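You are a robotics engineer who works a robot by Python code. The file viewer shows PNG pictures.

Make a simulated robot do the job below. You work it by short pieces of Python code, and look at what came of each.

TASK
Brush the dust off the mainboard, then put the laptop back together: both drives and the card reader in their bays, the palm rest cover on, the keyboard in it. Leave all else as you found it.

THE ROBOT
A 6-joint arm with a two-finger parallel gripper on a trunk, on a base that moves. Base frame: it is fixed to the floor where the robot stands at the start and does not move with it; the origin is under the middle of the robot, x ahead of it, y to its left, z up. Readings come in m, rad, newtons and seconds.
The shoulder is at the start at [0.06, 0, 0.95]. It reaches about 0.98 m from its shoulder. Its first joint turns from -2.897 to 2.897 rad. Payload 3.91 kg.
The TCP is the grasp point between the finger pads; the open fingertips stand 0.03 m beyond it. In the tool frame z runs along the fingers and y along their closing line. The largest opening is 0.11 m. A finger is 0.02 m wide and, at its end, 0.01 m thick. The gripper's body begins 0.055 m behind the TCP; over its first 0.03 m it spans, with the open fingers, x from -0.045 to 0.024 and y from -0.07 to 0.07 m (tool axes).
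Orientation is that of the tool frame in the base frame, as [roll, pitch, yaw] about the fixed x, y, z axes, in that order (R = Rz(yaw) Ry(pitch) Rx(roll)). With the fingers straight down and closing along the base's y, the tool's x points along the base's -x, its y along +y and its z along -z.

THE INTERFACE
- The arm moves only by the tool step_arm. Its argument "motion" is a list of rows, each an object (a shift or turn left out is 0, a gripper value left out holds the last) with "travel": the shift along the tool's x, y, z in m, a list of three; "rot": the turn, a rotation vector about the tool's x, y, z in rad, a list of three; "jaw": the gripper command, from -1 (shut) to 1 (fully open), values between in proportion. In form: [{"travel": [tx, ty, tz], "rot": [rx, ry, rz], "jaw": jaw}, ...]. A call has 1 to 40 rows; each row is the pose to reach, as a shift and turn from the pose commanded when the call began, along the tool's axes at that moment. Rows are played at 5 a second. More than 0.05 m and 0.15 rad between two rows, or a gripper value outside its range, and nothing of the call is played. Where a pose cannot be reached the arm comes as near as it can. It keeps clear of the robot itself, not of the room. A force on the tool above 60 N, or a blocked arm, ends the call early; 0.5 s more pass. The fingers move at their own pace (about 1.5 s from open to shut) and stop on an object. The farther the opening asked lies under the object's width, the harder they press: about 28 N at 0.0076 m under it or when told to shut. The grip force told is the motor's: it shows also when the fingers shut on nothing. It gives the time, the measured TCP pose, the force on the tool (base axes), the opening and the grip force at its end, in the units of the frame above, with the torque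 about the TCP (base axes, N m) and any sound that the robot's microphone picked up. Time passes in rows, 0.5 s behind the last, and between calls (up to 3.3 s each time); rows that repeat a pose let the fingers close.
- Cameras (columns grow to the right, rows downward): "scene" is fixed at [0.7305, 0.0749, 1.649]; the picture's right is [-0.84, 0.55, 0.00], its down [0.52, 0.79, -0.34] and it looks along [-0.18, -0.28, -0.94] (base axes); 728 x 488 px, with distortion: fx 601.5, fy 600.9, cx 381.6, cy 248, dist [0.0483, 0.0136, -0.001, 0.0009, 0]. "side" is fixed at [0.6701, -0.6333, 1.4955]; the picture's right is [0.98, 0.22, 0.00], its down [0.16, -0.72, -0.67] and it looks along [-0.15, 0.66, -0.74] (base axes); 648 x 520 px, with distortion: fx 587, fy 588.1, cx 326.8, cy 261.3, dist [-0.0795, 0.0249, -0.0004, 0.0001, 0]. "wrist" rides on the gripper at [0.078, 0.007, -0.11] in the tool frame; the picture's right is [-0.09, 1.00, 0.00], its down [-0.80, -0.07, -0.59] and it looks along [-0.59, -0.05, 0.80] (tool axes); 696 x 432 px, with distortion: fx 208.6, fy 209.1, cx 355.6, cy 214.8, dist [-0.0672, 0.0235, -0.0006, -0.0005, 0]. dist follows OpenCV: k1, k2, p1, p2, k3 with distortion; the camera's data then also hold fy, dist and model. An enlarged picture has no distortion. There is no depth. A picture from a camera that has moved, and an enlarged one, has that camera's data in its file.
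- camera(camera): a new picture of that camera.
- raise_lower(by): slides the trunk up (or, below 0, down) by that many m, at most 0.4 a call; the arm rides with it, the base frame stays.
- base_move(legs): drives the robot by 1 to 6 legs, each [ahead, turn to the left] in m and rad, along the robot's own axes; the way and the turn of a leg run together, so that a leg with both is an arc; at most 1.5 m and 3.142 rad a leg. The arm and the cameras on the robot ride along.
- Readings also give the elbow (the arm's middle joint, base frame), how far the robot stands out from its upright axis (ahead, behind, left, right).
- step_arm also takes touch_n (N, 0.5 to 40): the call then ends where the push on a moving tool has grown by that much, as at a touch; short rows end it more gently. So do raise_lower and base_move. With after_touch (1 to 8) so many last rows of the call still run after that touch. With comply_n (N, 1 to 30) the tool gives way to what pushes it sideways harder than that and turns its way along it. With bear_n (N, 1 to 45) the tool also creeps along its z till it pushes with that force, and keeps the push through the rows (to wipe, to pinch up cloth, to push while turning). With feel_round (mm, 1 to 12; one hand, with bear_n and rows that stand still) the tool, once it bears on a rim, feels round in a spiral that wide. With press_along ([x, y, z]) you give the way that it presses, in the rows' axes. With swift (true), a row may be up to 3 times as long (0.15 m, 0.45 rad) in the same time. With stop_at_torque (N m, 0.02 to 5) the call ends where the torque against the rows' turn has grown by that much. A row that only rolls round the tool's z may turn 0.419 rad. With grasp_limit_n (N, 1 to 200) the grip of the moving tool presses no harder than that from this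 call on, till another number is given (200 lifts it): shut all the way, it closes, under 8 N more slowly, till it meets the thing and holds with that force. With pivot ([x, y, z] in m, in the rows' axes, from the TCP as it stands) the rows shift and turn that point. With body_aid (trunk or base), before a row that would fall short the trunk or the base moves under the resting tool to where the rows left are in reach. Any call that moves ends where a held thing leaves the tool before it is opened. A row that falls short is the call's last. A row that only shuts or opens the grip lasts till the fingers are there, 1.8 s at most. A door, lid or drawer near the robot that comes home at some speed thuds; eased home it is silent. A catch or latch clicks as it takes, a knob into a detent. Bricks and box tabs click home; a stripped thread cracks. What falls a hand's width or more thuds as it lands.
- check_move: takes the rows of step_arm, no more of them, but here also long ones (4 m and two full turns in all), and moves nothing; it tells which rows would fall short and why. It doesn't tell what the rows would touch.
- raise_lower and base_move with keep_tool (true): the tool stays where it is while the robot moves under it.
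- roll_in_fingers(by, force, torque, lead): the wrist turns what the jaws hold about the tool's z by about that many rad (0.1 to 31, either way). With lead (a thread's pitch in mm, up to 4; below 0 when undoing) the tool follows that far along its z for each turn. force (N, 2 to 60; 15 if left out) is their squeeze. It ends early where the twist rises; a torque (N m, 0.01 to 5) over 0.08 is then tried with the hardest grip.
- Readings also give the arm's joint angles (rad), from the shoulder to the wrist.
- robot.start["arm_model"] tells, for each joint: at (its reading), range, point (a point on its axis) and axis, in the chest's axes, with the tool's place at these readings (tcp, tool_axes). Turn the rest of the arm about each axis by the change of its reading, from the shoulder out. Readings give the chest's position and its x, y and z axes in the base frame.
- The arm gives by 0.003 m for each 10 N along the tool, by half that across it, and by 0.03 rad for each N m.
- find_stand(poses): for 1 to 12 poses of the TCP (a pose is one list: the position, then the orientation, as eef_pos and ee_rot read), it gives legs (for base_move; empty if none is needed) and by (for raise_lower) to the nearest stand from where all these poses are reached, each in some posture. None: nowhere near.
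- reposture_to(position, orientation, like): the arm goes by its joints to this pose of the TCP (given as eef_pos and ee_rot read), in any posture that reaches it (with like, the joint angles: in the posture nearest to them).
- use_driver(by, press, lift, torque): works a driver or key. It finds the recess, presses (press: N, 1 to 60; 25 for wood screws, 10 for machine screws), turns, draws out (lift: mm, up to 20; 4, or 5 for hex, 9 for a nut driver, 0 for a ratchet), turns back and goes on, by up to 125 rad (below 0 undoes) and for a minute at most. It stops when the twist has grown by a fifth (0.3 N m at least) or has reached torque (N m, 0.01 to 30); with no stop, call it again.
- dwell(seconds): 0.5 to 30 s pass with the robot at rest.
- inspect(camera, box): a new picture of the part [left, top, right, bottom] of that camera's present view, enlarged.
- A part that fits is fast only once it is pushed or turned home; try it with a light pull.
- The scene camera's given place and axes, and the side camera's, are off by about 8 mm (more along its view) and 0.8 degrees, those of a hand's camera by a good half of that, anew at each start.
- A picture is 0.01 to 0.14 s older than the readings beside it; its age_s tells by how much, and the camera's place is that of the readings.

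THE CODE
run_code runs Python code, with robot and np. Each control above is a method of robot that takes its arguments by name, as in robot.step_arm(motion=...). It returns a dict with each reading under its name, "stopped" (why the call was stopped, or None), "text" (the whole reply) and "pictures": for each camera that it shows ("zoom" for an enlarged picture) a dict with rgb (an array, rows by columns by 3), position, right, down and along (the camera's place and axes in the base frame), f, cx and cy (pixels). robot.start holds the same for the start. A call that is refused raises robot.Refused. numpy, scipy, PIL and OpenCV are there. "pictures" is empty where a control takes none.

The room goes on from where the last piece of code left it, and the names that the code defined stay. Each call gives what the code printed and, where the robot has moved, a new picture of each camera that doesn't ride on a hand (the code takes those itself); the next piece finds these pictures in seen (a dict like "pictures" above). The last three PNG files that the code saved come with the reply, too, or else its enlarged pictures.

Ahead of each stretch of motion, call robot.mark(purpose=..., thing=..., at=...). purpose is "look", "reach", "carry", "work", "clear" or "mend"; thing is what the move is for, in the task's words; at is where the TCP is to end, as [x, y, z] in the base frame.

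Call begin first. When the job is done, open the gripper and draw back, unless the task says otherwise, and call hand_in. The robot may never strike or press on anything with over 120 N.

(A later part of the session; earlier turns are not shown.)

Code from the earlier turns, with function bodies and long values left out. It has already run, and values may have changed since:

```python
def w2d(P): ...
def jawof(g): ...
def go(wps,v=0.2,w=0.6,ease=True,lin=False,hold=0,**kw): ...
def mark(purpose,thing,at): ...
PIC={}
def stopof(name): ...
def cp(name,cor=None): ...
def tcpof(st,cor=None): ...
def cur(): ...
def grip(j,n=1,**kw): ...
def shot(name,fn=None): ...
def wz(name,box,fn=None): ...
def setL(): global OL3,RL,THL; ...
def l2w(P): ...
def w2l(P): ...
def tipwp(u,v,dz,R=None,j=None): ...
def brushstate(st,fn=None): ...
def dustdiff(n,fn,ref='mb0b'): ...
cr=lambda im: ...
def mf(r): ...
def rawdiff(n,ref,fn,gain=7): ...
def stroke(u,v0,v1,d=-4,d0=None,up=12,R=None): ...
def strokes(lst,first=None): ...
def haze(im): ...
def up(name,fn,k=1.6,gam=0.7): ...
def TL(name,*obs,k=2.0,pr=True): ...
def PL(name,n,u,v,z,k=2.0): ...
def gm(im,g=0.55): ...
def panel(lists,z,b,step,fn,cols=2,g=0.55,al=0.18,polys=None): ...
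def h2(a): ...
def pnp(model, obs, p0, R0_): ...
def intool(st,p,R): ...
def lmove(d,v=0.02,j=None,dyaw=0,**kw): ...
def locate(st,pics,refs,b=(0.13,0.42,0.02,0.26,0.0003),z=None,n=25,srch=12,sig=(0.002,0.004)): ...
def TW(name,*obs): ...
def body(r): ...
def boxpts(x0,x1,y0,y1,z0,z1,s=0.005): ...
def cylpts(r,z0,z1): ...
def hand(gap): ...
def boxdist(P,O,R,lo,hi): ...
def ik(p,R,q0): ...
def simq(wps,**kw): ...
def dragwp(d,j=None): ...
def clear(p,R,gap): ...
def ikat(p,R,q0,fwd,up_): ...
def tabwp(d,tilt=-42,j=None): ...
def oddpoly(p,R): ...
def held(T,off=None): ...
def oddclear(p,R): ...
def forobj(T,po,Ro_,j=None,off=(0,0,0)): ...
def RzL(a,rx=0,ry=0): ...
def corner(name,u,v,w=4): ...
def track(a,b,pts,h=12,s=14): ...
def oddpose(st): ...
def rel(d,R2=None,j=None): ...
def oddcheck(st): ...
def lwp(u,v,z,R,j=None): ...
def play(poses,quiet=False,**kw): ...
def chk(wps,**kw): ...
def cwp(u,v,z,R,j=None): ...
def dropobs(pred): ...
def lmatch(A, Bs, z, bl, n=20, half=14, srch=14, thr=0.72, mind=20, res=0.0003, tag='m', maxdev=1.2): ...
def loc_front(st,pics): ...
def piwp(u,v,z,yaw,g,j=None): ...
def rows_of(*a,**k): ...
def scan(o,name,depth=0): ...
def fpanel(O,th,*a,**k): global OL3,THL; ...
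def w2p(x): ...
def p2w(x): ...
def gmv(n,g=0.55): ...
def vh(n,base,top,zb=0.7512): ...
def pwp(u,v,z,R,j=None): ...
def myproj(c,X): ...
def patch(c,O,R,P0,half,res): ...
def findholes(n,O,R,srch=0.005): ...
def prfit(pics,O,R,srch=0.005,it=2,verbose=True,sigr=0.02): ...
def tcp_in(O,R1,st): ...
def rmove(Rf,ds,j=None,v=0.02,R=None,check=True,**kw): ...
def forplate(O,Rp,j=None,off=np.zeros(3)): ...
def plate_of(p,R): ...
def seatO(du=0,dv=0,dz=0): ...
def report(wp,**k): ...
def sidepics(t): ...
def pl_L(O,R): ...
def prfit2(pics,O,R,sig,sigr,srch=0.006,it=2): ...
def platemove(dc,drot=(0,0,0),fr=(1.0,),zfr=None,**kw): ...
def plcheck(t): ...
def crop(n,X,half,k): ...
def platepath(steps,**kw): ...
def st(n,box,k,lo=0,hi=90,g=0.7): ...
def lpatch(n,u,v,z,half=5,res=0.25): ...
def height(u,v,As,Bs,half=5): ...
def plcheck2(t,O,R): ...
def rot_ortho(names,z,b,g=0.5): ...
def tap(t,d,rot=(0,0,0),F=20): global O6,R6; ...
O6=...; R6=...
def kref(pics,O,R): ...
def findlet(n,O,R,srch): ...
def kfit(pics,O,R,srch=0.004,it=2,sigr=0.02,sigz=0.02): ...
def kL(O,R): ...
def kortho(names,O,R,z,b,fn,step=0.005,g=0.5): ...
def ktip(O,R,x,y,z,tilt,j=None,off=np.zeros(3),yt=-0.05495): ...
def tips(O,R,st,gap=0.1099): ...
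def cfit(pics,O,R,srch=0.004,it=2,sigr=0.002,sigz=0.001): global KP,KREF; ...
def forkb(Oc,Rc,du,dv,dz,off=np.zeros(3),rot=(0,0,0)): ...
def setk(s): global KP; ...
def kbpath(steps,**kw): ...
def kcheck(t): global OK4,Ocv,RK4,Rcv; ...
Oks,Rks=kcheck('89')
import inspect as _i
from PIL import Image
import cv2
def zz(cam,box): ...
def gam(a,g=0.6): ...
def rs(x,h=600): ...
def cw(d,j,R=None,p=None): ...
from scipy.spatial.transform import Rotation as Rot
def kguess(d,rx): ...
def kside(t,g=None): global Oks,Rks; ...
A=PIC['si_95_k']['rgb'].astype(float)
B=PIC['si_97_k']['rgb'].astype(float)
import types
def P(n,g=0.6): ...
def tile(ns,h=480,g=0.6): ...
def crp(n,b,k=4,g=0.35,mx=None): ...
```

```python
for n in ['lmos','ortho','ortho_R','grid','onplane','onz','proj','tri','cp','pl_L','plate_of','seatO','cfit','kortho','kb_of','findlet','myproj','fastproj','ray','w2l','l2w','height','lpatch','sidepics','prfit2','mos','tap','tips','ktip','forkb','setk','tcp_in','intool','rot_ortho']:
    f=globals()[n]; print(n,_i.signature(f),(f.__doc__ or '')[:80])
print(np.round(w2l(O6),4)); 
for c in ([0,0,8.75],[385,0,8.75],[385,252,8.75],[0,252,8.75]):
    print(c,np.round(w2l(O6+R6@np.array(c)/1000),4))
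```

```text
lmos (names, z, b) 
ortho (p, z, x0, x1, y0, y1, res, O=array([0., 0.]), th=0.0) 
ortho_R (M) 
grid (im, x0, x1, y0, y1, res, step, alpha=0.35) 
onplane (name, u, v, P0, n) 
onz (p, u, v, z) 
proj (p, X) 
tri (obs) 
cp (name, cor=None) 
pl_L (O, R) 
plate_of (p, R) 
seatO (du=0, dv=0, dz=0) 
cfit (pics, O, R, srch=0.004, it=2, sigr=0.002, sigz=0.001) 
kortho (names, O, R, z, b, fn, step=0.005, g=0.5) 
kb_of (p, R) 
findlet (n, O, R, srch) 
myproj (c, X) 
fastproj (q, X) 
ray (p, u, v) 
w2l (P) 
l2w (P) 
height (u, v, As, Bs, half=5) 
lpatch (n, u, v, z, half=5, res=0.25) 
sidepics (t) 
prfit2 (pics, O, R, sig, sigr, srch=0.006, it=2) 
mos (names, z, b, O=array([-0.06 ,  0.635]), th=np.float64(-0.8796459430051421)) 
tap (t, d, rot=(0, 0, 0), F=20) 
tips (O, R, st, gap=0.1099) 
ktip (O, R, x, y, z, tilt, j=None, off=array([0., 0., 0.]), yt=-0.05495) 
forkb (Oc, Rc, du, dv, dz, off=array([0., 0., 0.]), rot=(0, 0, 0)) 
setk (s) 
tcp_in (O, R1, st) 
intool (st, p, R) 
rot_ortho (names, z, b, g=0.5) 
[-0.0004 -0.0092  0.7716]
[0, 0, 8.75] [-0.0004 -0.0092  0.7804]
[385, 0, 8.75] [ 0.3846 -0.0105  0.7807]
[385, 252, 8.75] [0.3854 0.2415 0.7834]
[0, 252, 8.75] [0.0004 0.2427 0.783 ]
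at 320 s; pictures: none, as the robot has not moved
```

```python
def orth(n,z,b,res=0.2,g=0.55):
    c=cp(n); us=np.arange(b[0],b[1],res); vs=np.arange(b[3],b[2],-res)
    U,V=np.meshgrid(us,vs); X=np.stack([U.ravel()/1000,V.ravel()/1000,np.full(U.size,z/1000)],1)
    W=X@RL.T+np.array([OL3[0],OL3[1],0])
    px=np.asarray(myproj(c,W)).reshape(U.shape+(2,)).astype(np.float32)
    im=cv2.remap(PIC[n]['rgb'],px[...,0],px[...,1],cv2.INTER_CUBIC)
    im=gam(im,g).copy()
    for u in range(int(np.ceil(b[0]/10)*10),int(b[1]),10):
        x=int((u-b[0])/res); im[:,x]=(im[:,x]*0.6+np.array([255,255,0])*0.4).astype(np.uint8); cv2.putText(im,str(u),(x+2,12),0,0.4,(255,255,0),1)
    for v in range(int(np.ceil(b[2]/10)*10),int(b[3]),10):
        y=min(im.shape[0]-1,int((b[3]-v)/res)); im[y]=(im[y]*0.6+np.array([255,255,0])*0.4).astype(np.uint8); cv2.putText(im,str(v),(2,y-2),0,0.4,(255,255,0),1)
    return im
print(np.round(l2w(np.array([0.1,0.2,0.77])),4), np.round(np.array([0.1,0.2,0.77])@RL.T+np.array([OL3[0],OL3[1],0]),4))
bf=(330,400,-30,40); br=(320,400,195,275)
A=np.hstack([orth('si_fr',771,bf),orth('v59_a',771,bf),orth('si_81_fr',780.5,bf),orth('si_pb',771,bf)*0])
B=np.hstack([orth('si_rr',771,br),orth('v57_a',771,br),orth('si_81_rr',783.3,br),orth('v81_h',783.3,br)])
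Image.fromarray(A).save('a.png'); Image.fromarray(B).save('b.png')
```

```text
[0.2609 0.6038 0.77  ] [0.2609 0.6038 0.77  ]
Traceback (most recent call last):
  File "code201", line 15, in <module>
    A=np.hstack([orth('si_fr',771,bf),orth('v59_a',771,bf),orth('si_81_fr',780.5,bf),orth('si_pb',771,bf)*0])
                 ~~~~^^^^^^^^^^^^^^^^
  File "code201", line 5, in orth
    px=np.asarray(myproj(c,W)).reshape(U.shape+(2,)).astype(np.float32)
       ~~~~~~~~~~^^^^^^^^^^^^^
ValueError: setting an array element with a sequence. The requested array has an inhomogeneous shape after 2 dimensions. The detected shape was (2, 122500) + inhomogeneous part.
at 320 s; pictures: none, as the robot has not moved
```

```python
o=myproj(cp('si_fr'),np.array([[0.3,0.4,0.77],[0.31,0.4,0.77],[0.32,0.4,0.77]])); print([np.shape(x) for x in o])
def orth(n,z,b,res=0.2,g=0.55,gridon=True):
    c=cp(n); us=np.arange(b[0],b[1],res); vs=np.arange(b[3],b[2],-res)
    U,V=np.meshgrid(us,vs); X=np.stack([U.ravel()/1000,V.ravel()/1000,np.full(U.size,z/1000)],1)
    W=X@RL.T+np.array([OL3[0],OL3[1],0])
    px=np.asarray(myproj(c,W)[0]).reshape(U.shape+(2,)).astype(np.float32)
    im=cv2.remap(PIC[n]['rgb'],px[...,0],px[...,1],cv2.INTER_CUBIC)
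    im=gam(im,g).copy()
    if gridon:
      for u in range(int(np.ceil(b[0]/10)*10),int(b[1]),10):
        x=int((u-b[0])/res); im[:,x]=(im[:,x]*0.7+np.array([255,255,0])*0.3).astype(np.uint8); cv2.putText(im,str(u),(x+2,12),0,0.4,(255,255,0),1)
      for v in range(int(np.ceil(b[2]/10)*10),int(b[3]),10):
        y=min(im.shape[0]-1,int((b[3]-v)/res)); im[y]=(im[y]*0.7+np.array([255,255,0])*0.3).astype(np.uint8); cv2.putText(im,str(v),(2,y-2),0,0.4,(255,255,0),1)
    return im
bf=(320,400,-30,50); br=(320,400,195,275)
A=np.hstack([orth('si_fr',771,bf),orth('v59_a',771,bf),orth('si_81_fr',780.5,bf)])
B=np.hstack([orth('si_rr',771,br),orth('v57_a',771,br),orth('si_81_rr',783.3,br)])
Image.fromarray(np.vstack([A,B])).save('a.png')
```

```text
[(3, 2), (3,)]
at 320 s; pictures: a.png
```

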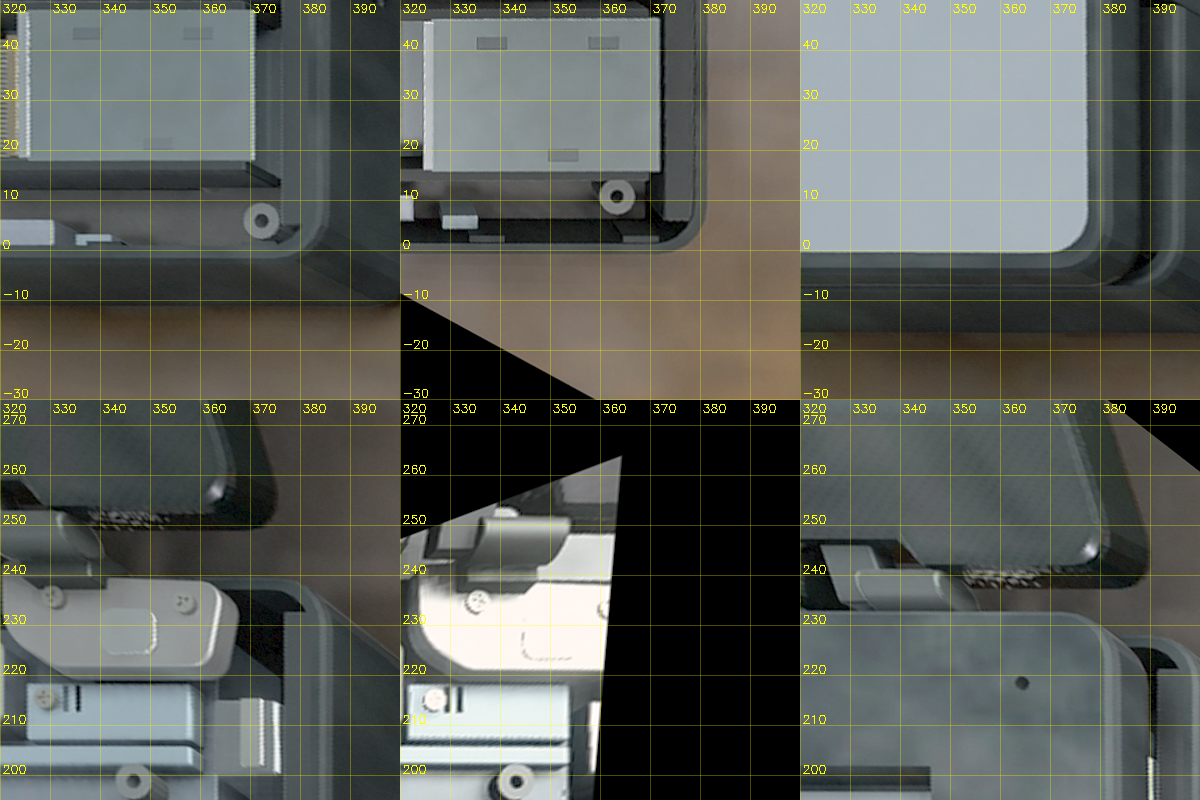

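```python
def kwrist(t,boxes=([240,0,470,143],[270,110,460,229]),srch=0.005):
    n='v'+t; shot(n); names=[]
    for s,b in zip('ab',boxes):
        wz(n+'_'+s,b); names.append(n+'_'+s)
    out=kfit(names,Oks,Rks,srch)
    O,R=out[0],out[1]
    st=stopof(names[0])
    p,Rt=tcpof(st)[:2]
    # tool frame in keyboard frame
    Rk=R.T@Rt; pk=R.T@(p-O)*1000
    tipc=pk+Rk@np.array([0,0,28.55])
    # keyboard in cover (side camera)
    Rkc=R6.T@Rks; okc=R6.T@(Oks-O6)*1000-np.array([192.3,158.55,8.75])+np.array([0,0,0.4])
    for nm,y in (('front',54.95),('mid',0),('rear',-54.95)):
        q=tipc+Rk@np.array([0,y,0]); print(nm,'in kb',np.round(q,2),'in tray',np.round(okc+Rkc@q,2))
    Rc_=Rkc@Rk; print('hand axes in cover: x',np.round(Rc_[:,0],4),'y',np.round(Rc_[:,1],4))
    return O,R,Rk,tipc
print(stopof('v95_a'),tcpof(stopof('v95_a')))
_=kwrist('98',boxes=([180,0,400,137],[220,110,400,222]))
```

```text
v95 (array([0.2941, 0.5051, 0.8115]), array([[ 0.7397, -0.6729,  0.0055],
       [-0.673 , -0.7396,  0.0086],
       [-0.0017, -0.0101, -0.9999]]))
29 obs med px 0.07
front in kb [  0.3  -94.88   3.19] in tray [  0.61 -94.59   4.73]
mid in kb [  0.02 -39.97   5.31] in tray [  0.27 -39.64   4.73]
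rear in kb [-0.26 14.94  7.43] in tray [-0.08 15.31  4.73]
hand axes in cover: x [ 1.      0.0063 -0.0038] y [ 0.0063 -1.     -0.0001]
at 320 s; pictures: 905_zoom.png, 906_zoom.png
```

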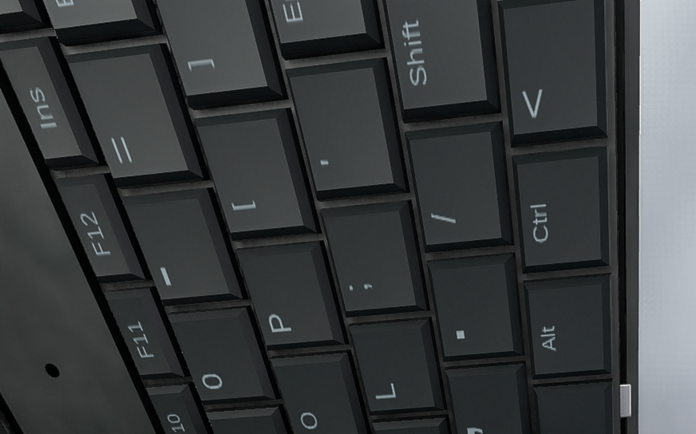

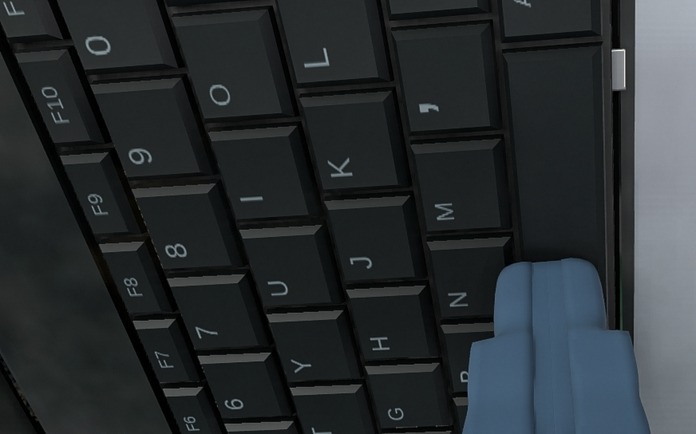

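```python
p0,R0=cur()
Rg=R6@Rot.from_rotvec(np.radians([-0.3,0,-0.25])).as_matrix()@R6.T@R0
wps=[cw((0,1,6),-0.9),cw((0,14,9),0,Rg),cw((0,33,8),1,Rg),cw((0,39.3,2.6),1,Rg)]
mark('mend','keyboard',wps[-1][0])
print(chk(wps))
r=go(wps,v=0.032,hold=2)
_=kwrist('99')
```

```text
every row is in reach
True
t 322.4 cmd [0.326  0.1891 0.8173] [50.2 -0.2  0.2] | fk [0.3259 0.187  0.8158] [50.  -0.1  0.1] | read [0.3249 0.1863 0.8163] 
   F [-0.7 -0.5  0.3] T [ 0.02 -0.01  0.03] gap 0.1099 grip 0.1 q [-0.227, 0.979, 0.0, 1.55, -0.01, 0.606, -0.799] stop: None ['mean force: [0.21, 0.19, 0.53]']
31 obs med px 0.11
front in kb [ -0.1  -56.87   5.63] in tray [  0.17 -56.52   5.7 ]
mid in kb [-0.07 -1.96  7.68] in tray [ 0.14 -1.57  5.63]
rear in kb [-0.04 52.95  9.74] in tray [ 0.1  53.38  5.57]
hand axes in cover: x [ 1.      0.0006 -0.0025] y [ 0.0007 -1.      0.0011]
at 322 s; pictures: scene, side, 910_zoom.png, 911_zoom.png
```

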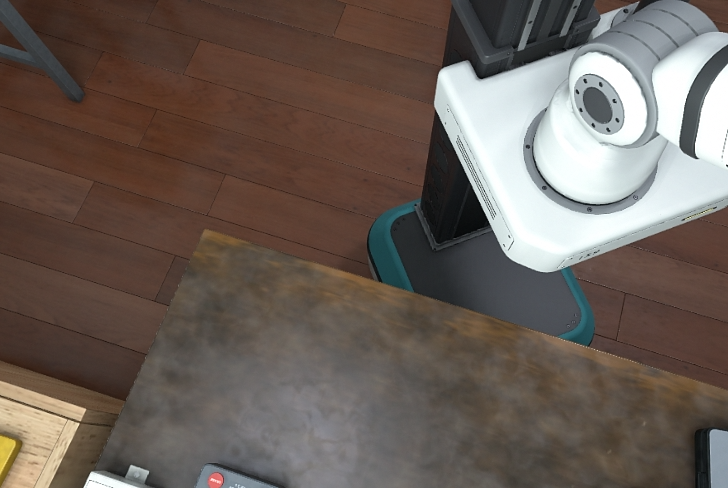

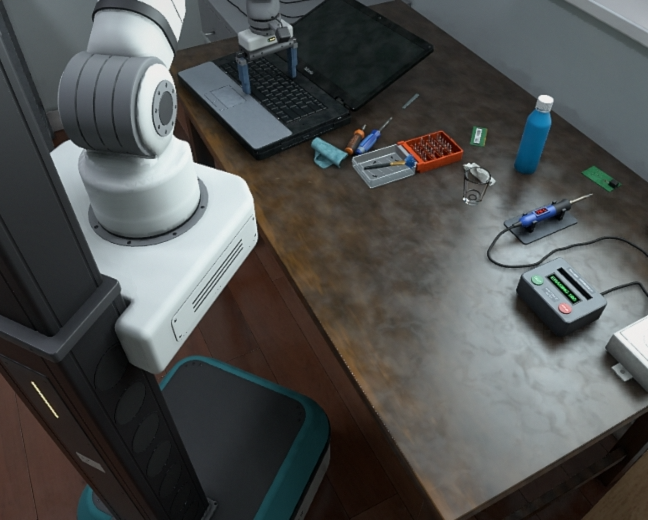

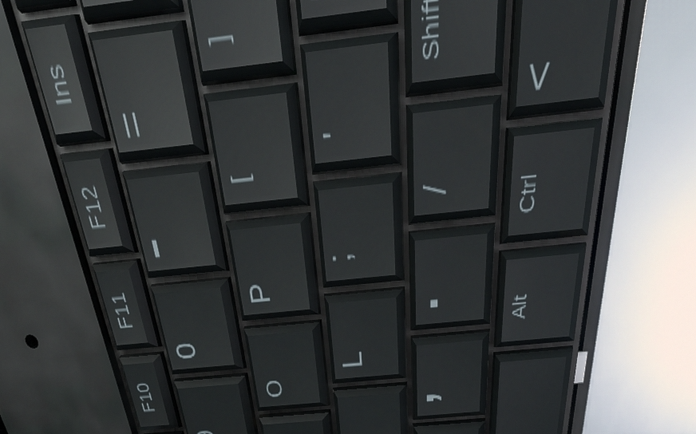

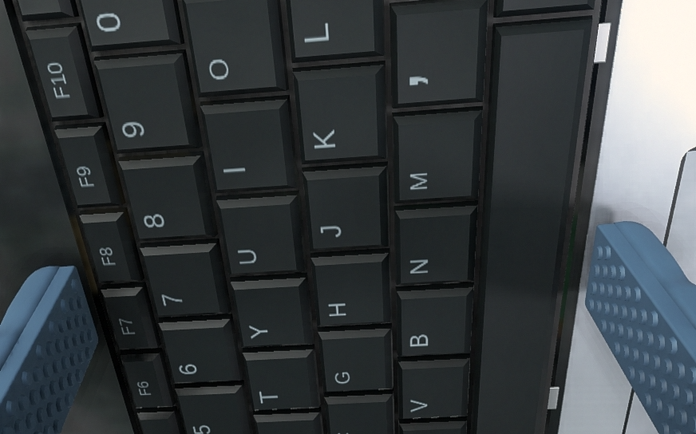

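```python
p0,R0=cur()
Rg=R6@Rot.from_rotvec(np.radians([-0.15,0,0])).as_matrix()@R6.T@R0
wps=[cw((0,0.6,-5.2),1,Rg)]
r=go(wps,v=0.008,lin=True,touch_n=2.5)
_=kwrist('100')
```

```text
t 323.9 cmd [0.3259 0.1897 0.8121] [50.4 -0.1  0.1] | fk [0.327  0.1891 0.8104] [50.3  0.1 -0.1] | read [0.3272 0.1897 0.8101] 
   F [-0.3  0.1  0.4] T [ 0.   -0.03  0.01] gap 0.1099 grip 0.1 q [-0.223, 0.99, 0.0, 1.545, -0.01, 0.6, -0.803] stop: None []
30 obs med px 0.1
front in kb [  1.34 -54.62   0.83] in tray [  1.6  -54.45   0.81]
mid in kb [1.38 0.29 2.92] in tray [1.58 0.5  0.79]
rear in kb [ 1.43 55.2   5.  ] in tray [ 1.56 55.45  0.76]
hand axes in cover: x [ 1.      0.0004 -0.0024] y [ 0.0004 -1.      0.0005]
at 324 s; pictures: scene, side, 915_zoom.png, 916_zoom.png
```

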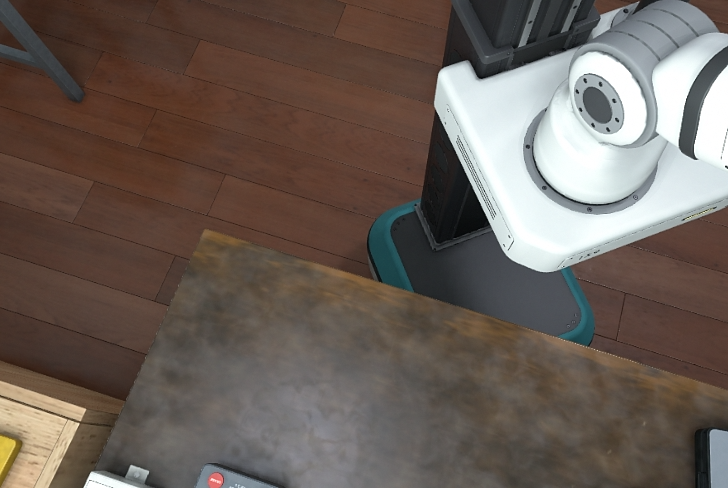

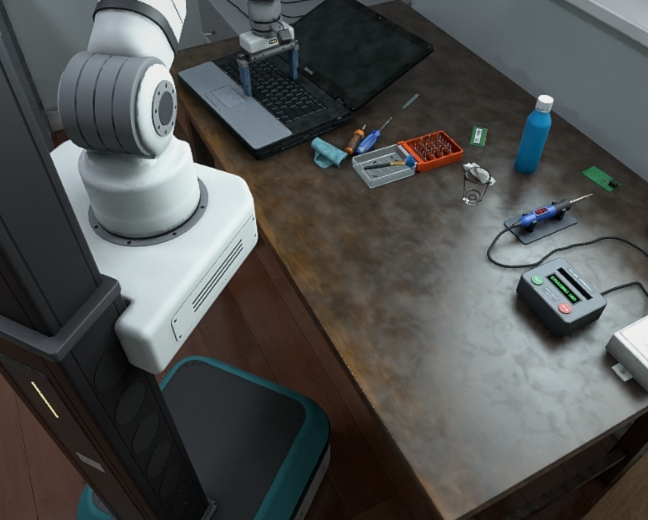

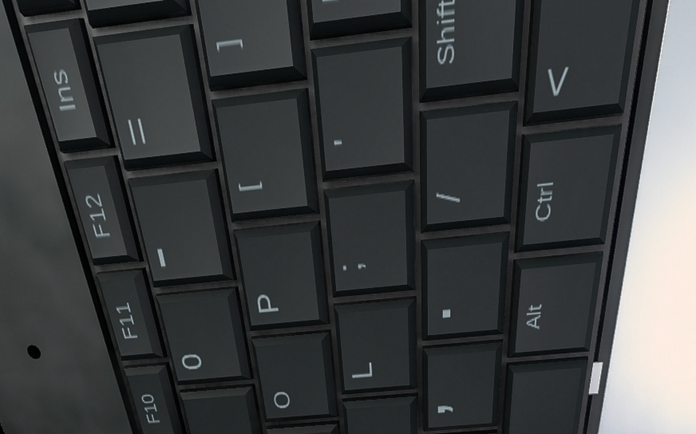

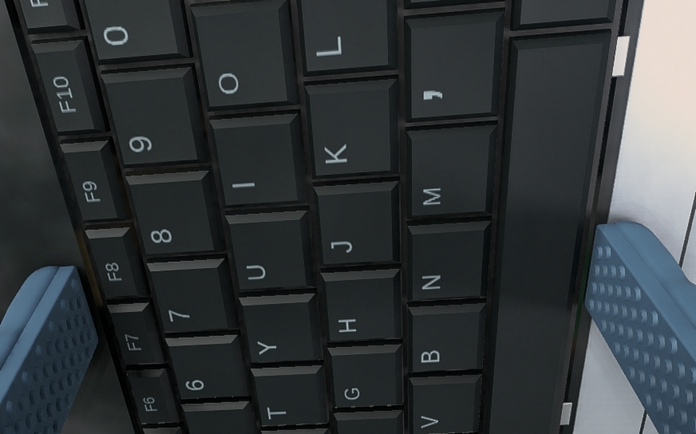

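```python
p0,R0=cur()
Rg=R6@Rot.from_rotvec(np.radians([-0.2,0,0])).as_matrix()@R6.T@R0
wps=[cw((0,-0.5,-1.6),1,Rg)]
r=go(wps,v=0.003,lin=True,touch_n=2.0)
_=kwrist('101')
```

```text
t 325.4 cmd [0.3268 0.189  0.8101] [50.3 -0.2 -0. ] | fk [0.3268 0.189  0.8101] [50.3 -0.2 -0. ] | read [0.327  0.1892 0.8097] 
   F [-0.6  0.   0.4] T [ 0.04 -0.    0.01] gap 0.1098 grip 0.0 q [-0.222, 0.993, 0.0, 1.539, -0.003, 0.609, -0.81] stop: stopped in row 5: the force on the tool changed by as much as was asked; the commanded pose now lies on the row's line, as far along as the tool got ['heard: snap', "stopped in row 5: the force on the tool changed by as much as was asked; the commanded pose now lies on the row's line, as far along as the tool got"]
30 obs med px 0.1
front in kb [  1.14 -55.27   0.86] in tray [  1.41 -55.1    0.87]
mid in kb [ 1.21 -0.35  2.58] in tray [ 1.41 -0.15  0.48]
rear in kb [ 1.28 54.58  4.31] in tray [ 1.42 54.79  0.09]
hand axes in cover: x [ 1.     -0.0001 -0.0011] y [-0.0001 -1.      0.0071]
at 325 s; pictures: scene, side, 920_zoom.png, 921_zoom.png
```

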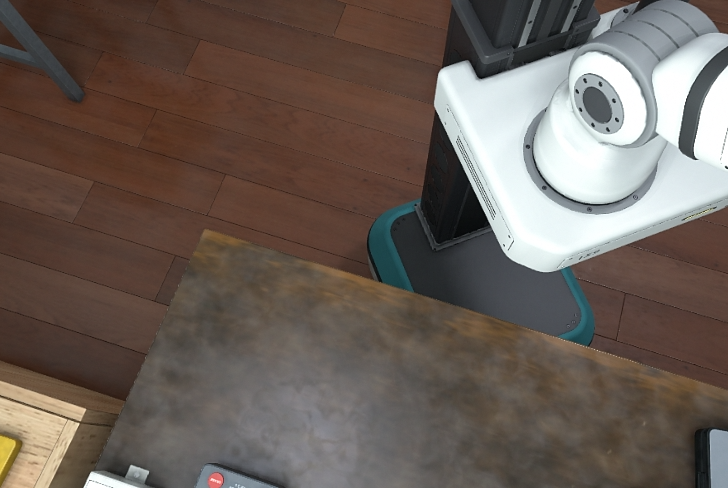

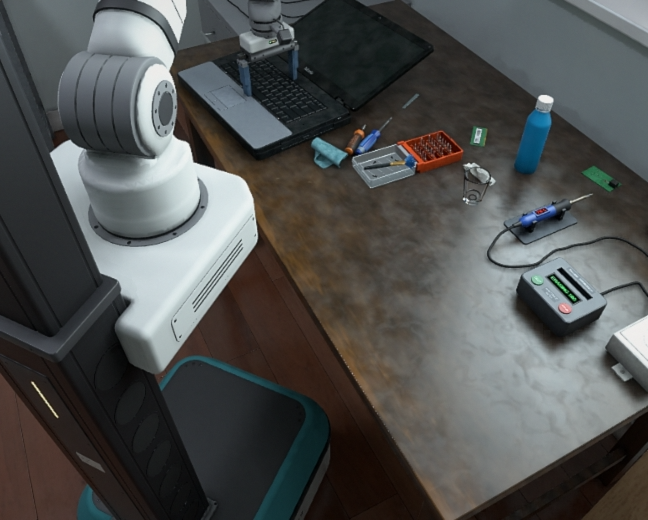

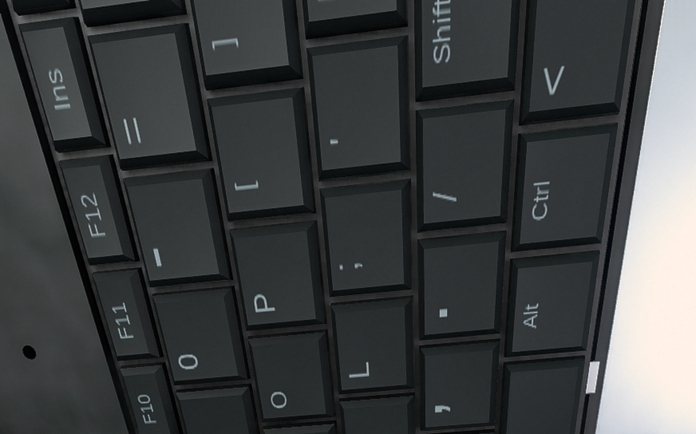

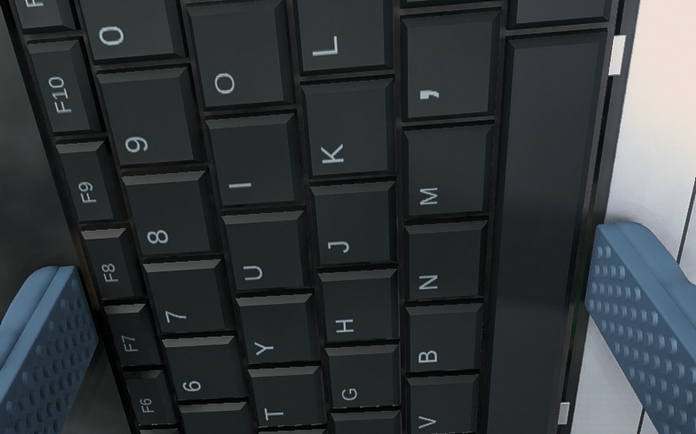

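```python
print(r['text'][-330:])
kside('101')
def dif(a,b): return np.clip(128+3*(PIC[b]['rgb'].astype(float)-PIC[a]['rgb'].astype(float)),0,255).astype(np.uint8)
Image.fromarray(np.hstack([dif('si_97_l','si_101_l'),dif('si_97_k','si_101_k')])).save('a.png')
sidepics('101')
Image.fromarray(np.vstack([np.hstack([dif('si_81_fl','si_101_fl'),dif('si_81_rr','si_101_rr')]),np.hstack([dif('si_81_fr','si_101_fr'),dif('si_81_a','si_101_a')])])).save('b.png')
Image.fromarray(np.vstack([np.hstack([P('si_101_fl'),P('si_101_rr')]),np.hstack([P('si_101_fr'),P('si_101_a')])])).save('c.png')
```

```text
stands out: [0.71, 0.26, 0.263, 0.263]
chest position: [0.2891, -0.1537, 1.1099]
chest axes: [[0.2072, 0.9783, -0.0001], [-0.9783, 0.2072, -0.0001], [0.0, 0.0001, 1.0]]
heard: snap
stopped in row 5: the force on the tool changed by as much as was asked; the commanded pose now lies on the row's line, as far along as the tool got
73 obs med px 0.1
side: kb in tray [ 0.09 -0.02 -2.53] [-2.27 -0.01  0.07]
at 325 s; pictures: a.png, b.png, c.png
```

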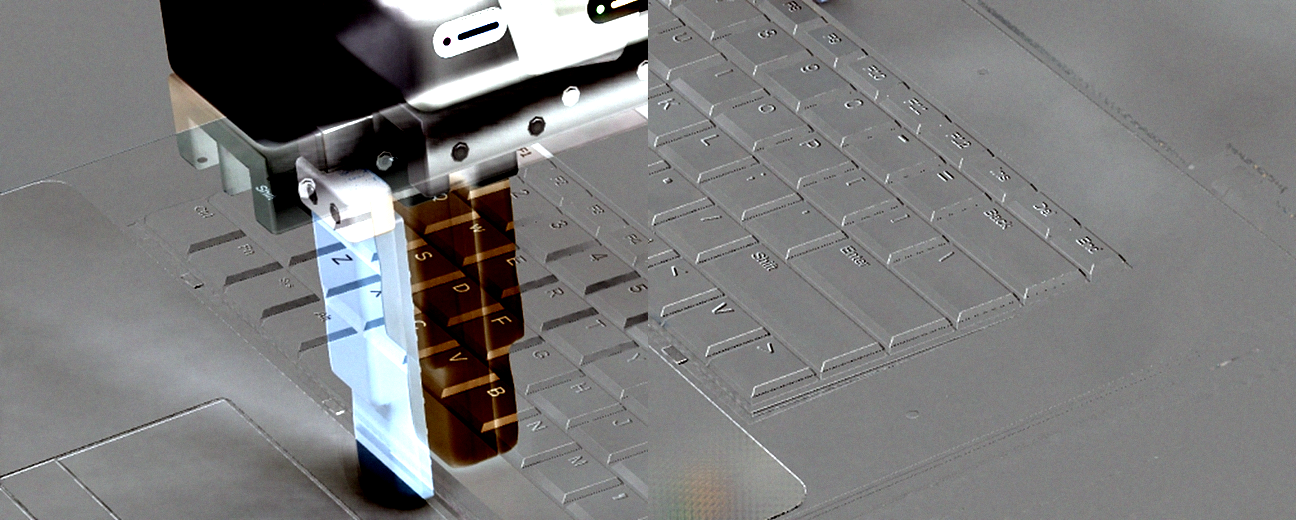

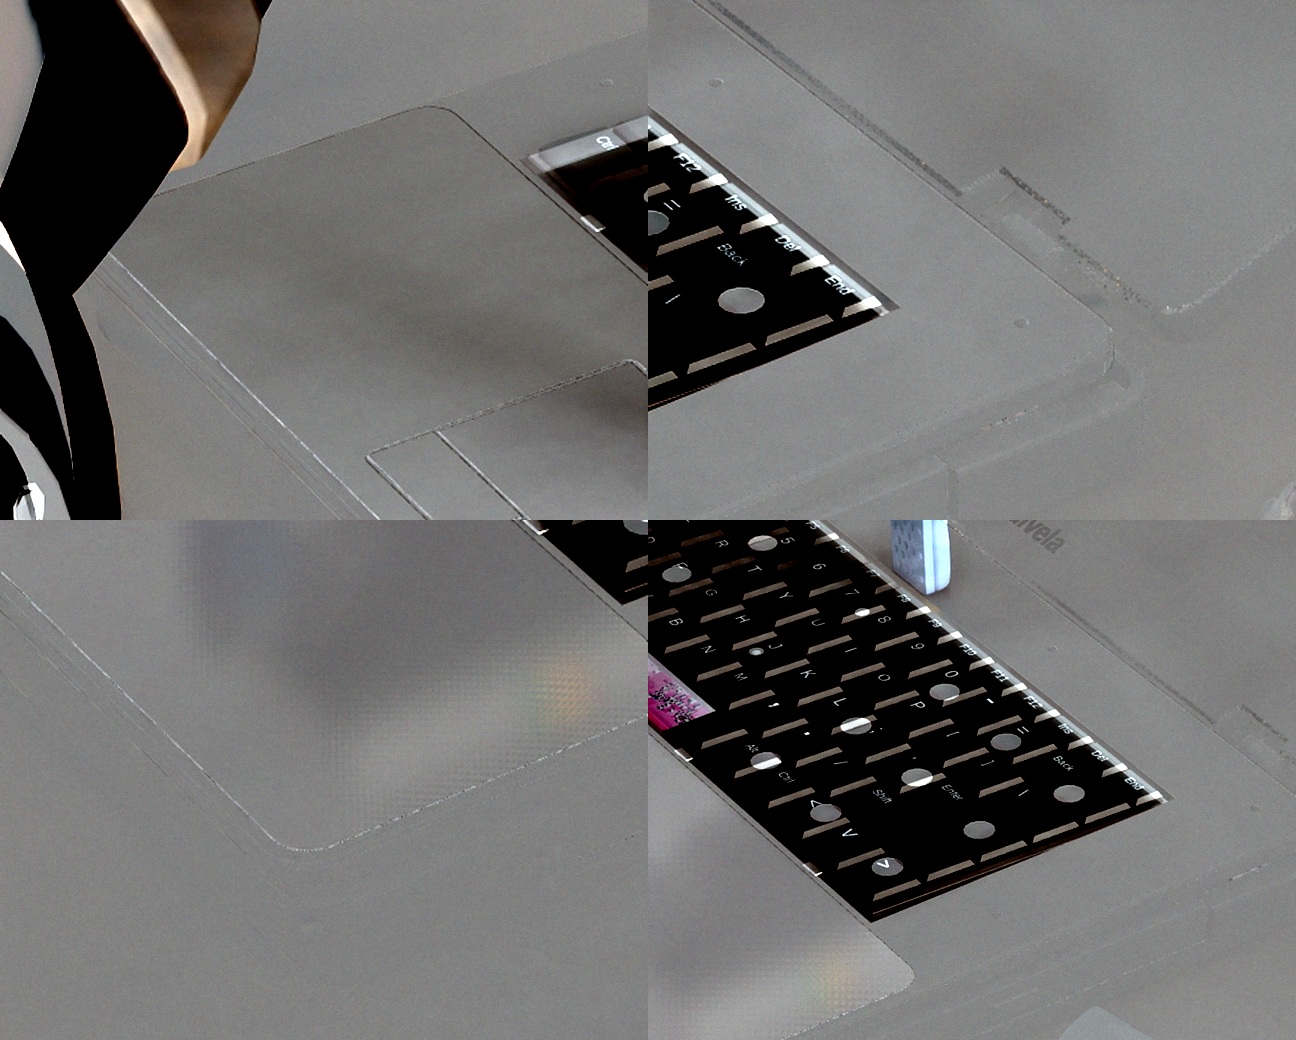

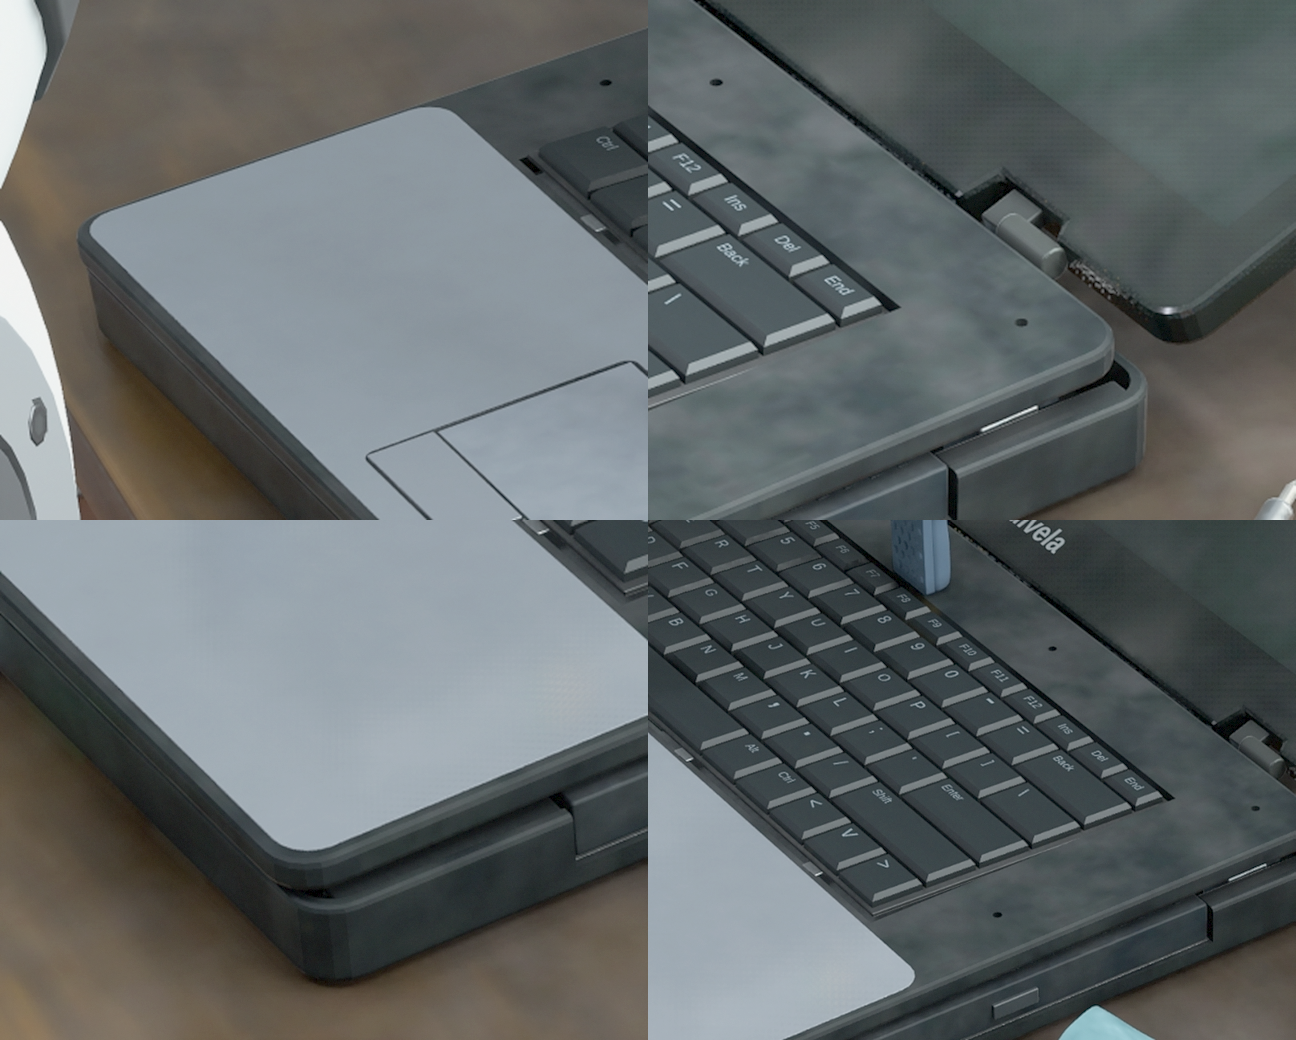

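```python
r=grip(jawof(0.100),n=3,grasp_limit_n=12)
kside('102'); _=kwrist('102')
```

```text
t 326.5 cmd [0.3268 0.189  0.8101] [50.3 -0.2 -0. ] | fk [0.3265 0.1888 0.8108] [50.3 -0.  -0.1] | read [0.3266 0.1873 0.8103] 
   F [-0.1 -0.1  1.2] T [ 0.07 -0.02  0.02] gap 0.1075 grip 11.2 q [-0.223, 0.991, 0.0, 1.541, -0.005, 0.607, -0.808] stop: None ['mean force: [0.33, -0.04, 0.68]']
74 obs med px 0.1
side: kb in tray [ 0.08 -1.12 -2.5 ] [-2.3  -0.    0.08]
32 obs med px 0.11
front in kb [  1.07 -54.73   0.62] in tray [  1.23 -55.79   0.72]
mid in kb [1.16 0.18 2.51] in tray [ 1.24 -0.84  0.4 ]
rear in kb [ 1.25 55.1   4.41] in tray [ 1.26 54.11  0.09]
hand axes in cover: x [ 1.     -0.0002 -0.0005] y [-0.0002 -1.      0.0057]
at 327 s; pictures: scene, side, 935_zoom.png, 937_zoom.png, 938_zoom.png
```

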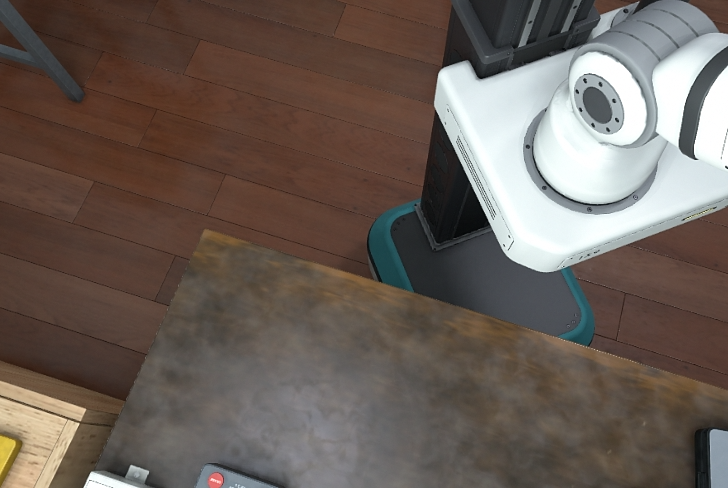

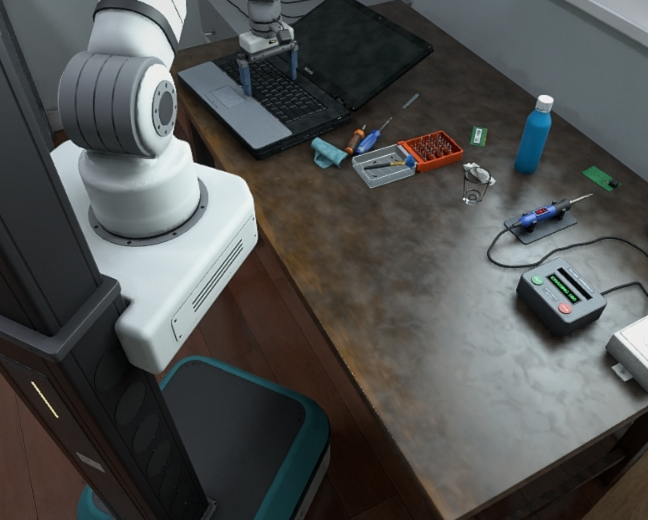

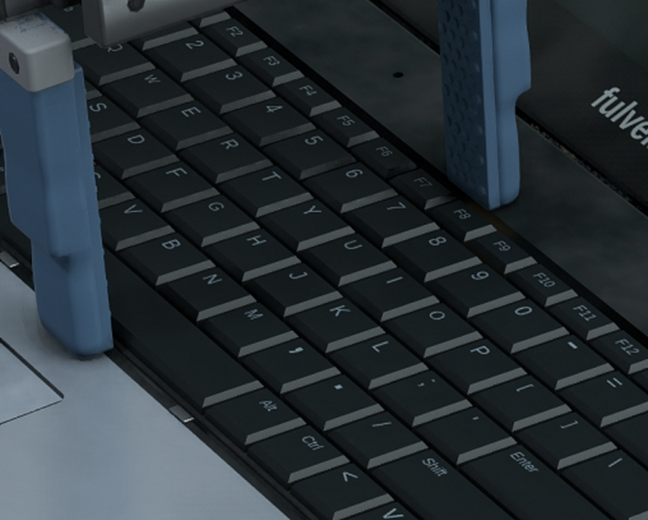

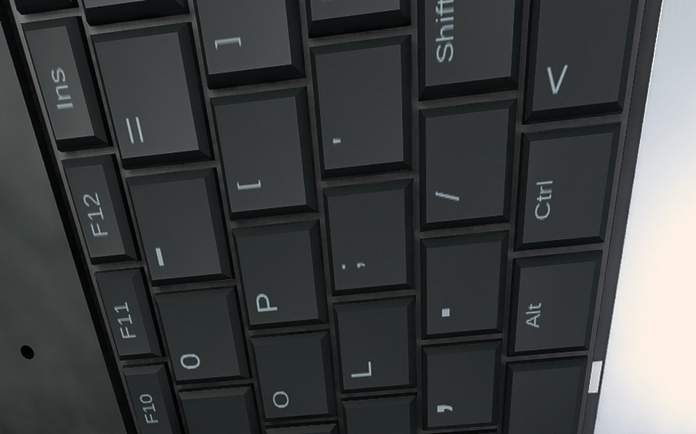

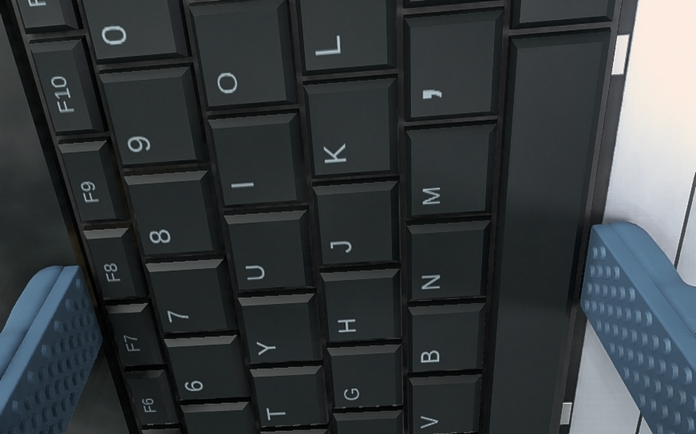

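```python
def piv(steps,j,pl=(0,0,28.55)):
    p0,R0=cur(); c=p0+R0@np.array(pl)/1000; out=[]
    for d,rot in steps:
        Q=R6@Rot.from_rotvec(np.radians(rot)).as_matrix()@R6.T
        out.append((w2d(c+R6@np.array(d)/1000+Q@(p0-c)),Q@R0,j))
    return out
JK=jawof(0.100)
wps=piv([((0,0.5,4.2),(2.3,0,0)),((0,4.0,4.2),(2.3,0,-0.05))],JK)
mark('mend','keyboard',wps[-1][0])
r=go(wps,v=0.008,w=0.08,lin=True,touch_n=5)
kside('103',kguess([0.1,2.9,1.5],0)); _=kwrist('103')
```

```text
t 328.1 cmd [0.3265 0.1857 0.8145] [50.3  0.9 -1.3] | fk [0.3265 0.1857 0.8145] [50.3  0.9 -1.3] | read [0.3259 0.1856 0.8155] 
   F [ 0.3 -3.7  0. ] T [-0.1  -0.02  0.02] gap 0.1009 grip 1.6 q [-0.234, 0.976, 0.0, 1.564, -0.044, 0.583, -0.764] stop: stopped in row 6: the held thing left the tool; the commanded pose is now the measured one ['stopped in row 6: the held thing left the tool; the commanded pose is now the measured one']
20 obs med px 0.08
side: kb in tray [ 0.08  0.42 -2.22] [-2.31 -0.01  0.05]
32 obs med px 0.11
front in kb [  0.97 -58.25   3.02] in tray [  1.09 -57.66   3.54]
mid in kb [ 1.02 -3.4   6.35] in tray [ 1.1  -2.72  4.66]
rear in kb [ 1.07 51.45  9.67] in tray [ 1.11 52.22  5.77]
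hand axes in cover: x [ 1.     -0.0002  0.002 ] y [-0.0002 -0.9998 -0.0202]
at 328 s; pictures: scene, side, 943_zoom.png, 945_zoom.png, 946_zoom.png
```

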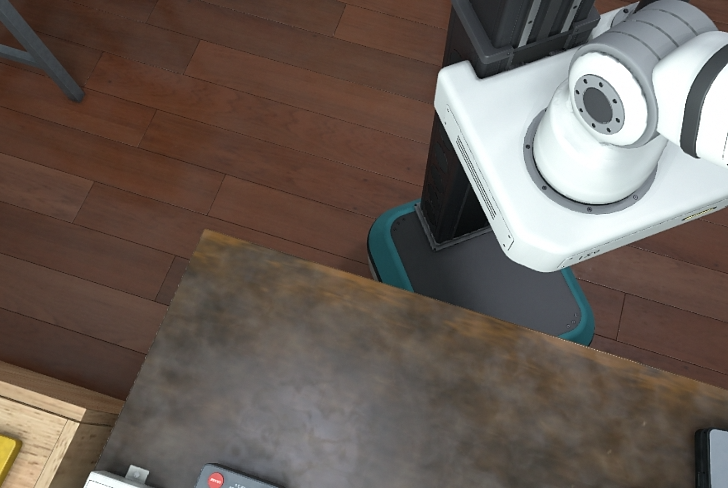

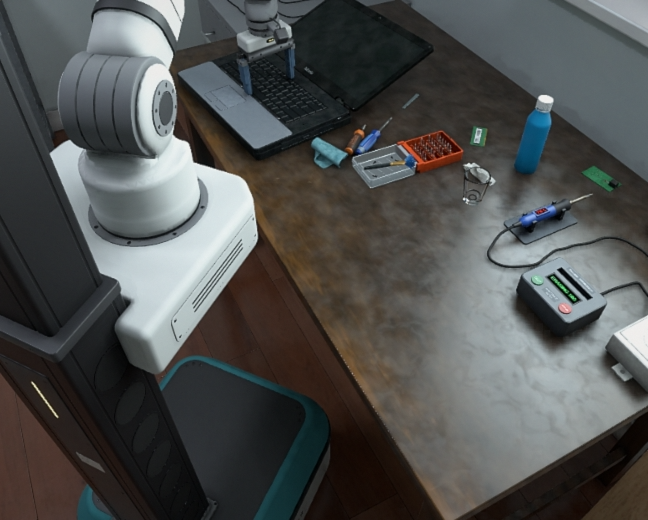

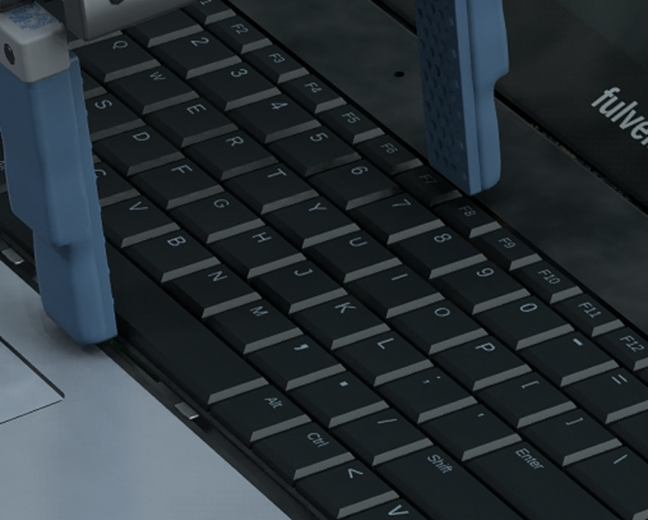

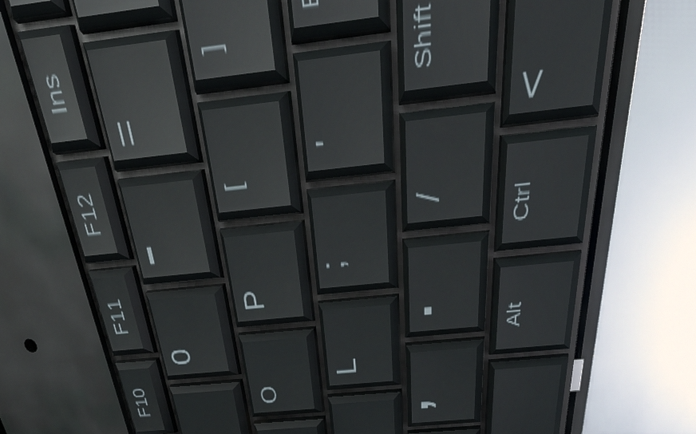

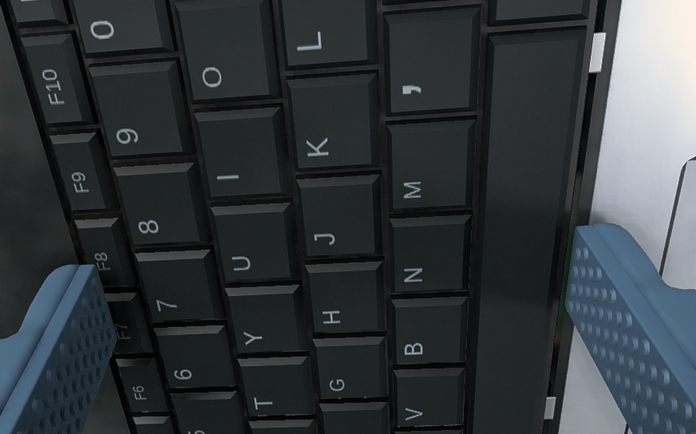

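```python
wps=piv([((0,0.2,0),(-0.3,0,0)),((0,3.0,-0.8),(-1.4,0,0))],1)
mark('mend','keyboard',wps[-1][0])
r=go(wps,v=0.005,w=0.05,lin=True)
kside('104',kguess([0.1,0.4,-2.4],-2.3)); _=kwrist('104')
```

```text
t 329.6 cmd [0.326  0.1894 0.8137] [50.3 -0.1 -0.3] | fk [0.3251 0.1909 0.8144] [50.3  0.  -0.7] | read [0.3254 0.1908 0.8145] 
   F [ 0.1  0.1 -0.8] T [ 0.02 -0.01  0.  ] gap 0.1099 grip 0.1 q [-0.225, 0.988, 0.0, 1.534, -0.023, 0.616, -0.792] stop: None []
76 obs med px 0.12
side: kb in tray [-0.07  0.44 -2.24] [-2.25 -0.01  0.05]
32 obs med px 0.11
front in kb [  0.61 -53.92   3.97] in tray [  0.59 -53.29   4.25]
mid in kb [0.64 0.98 6.2 ] in tray [0.57 1.66 4.31]
rear in kb [ 0.68 55.89  8.43] in tray [ 0.56 56.61  4.38]
hand axes in cover: x [1.     0.0003 0.0055] y [ 0.0003 -1.     -0.0012]
at 330 s; pictures: scene, side, 951_zoom.png, 953_zoom.png, 954_zoom.png
```

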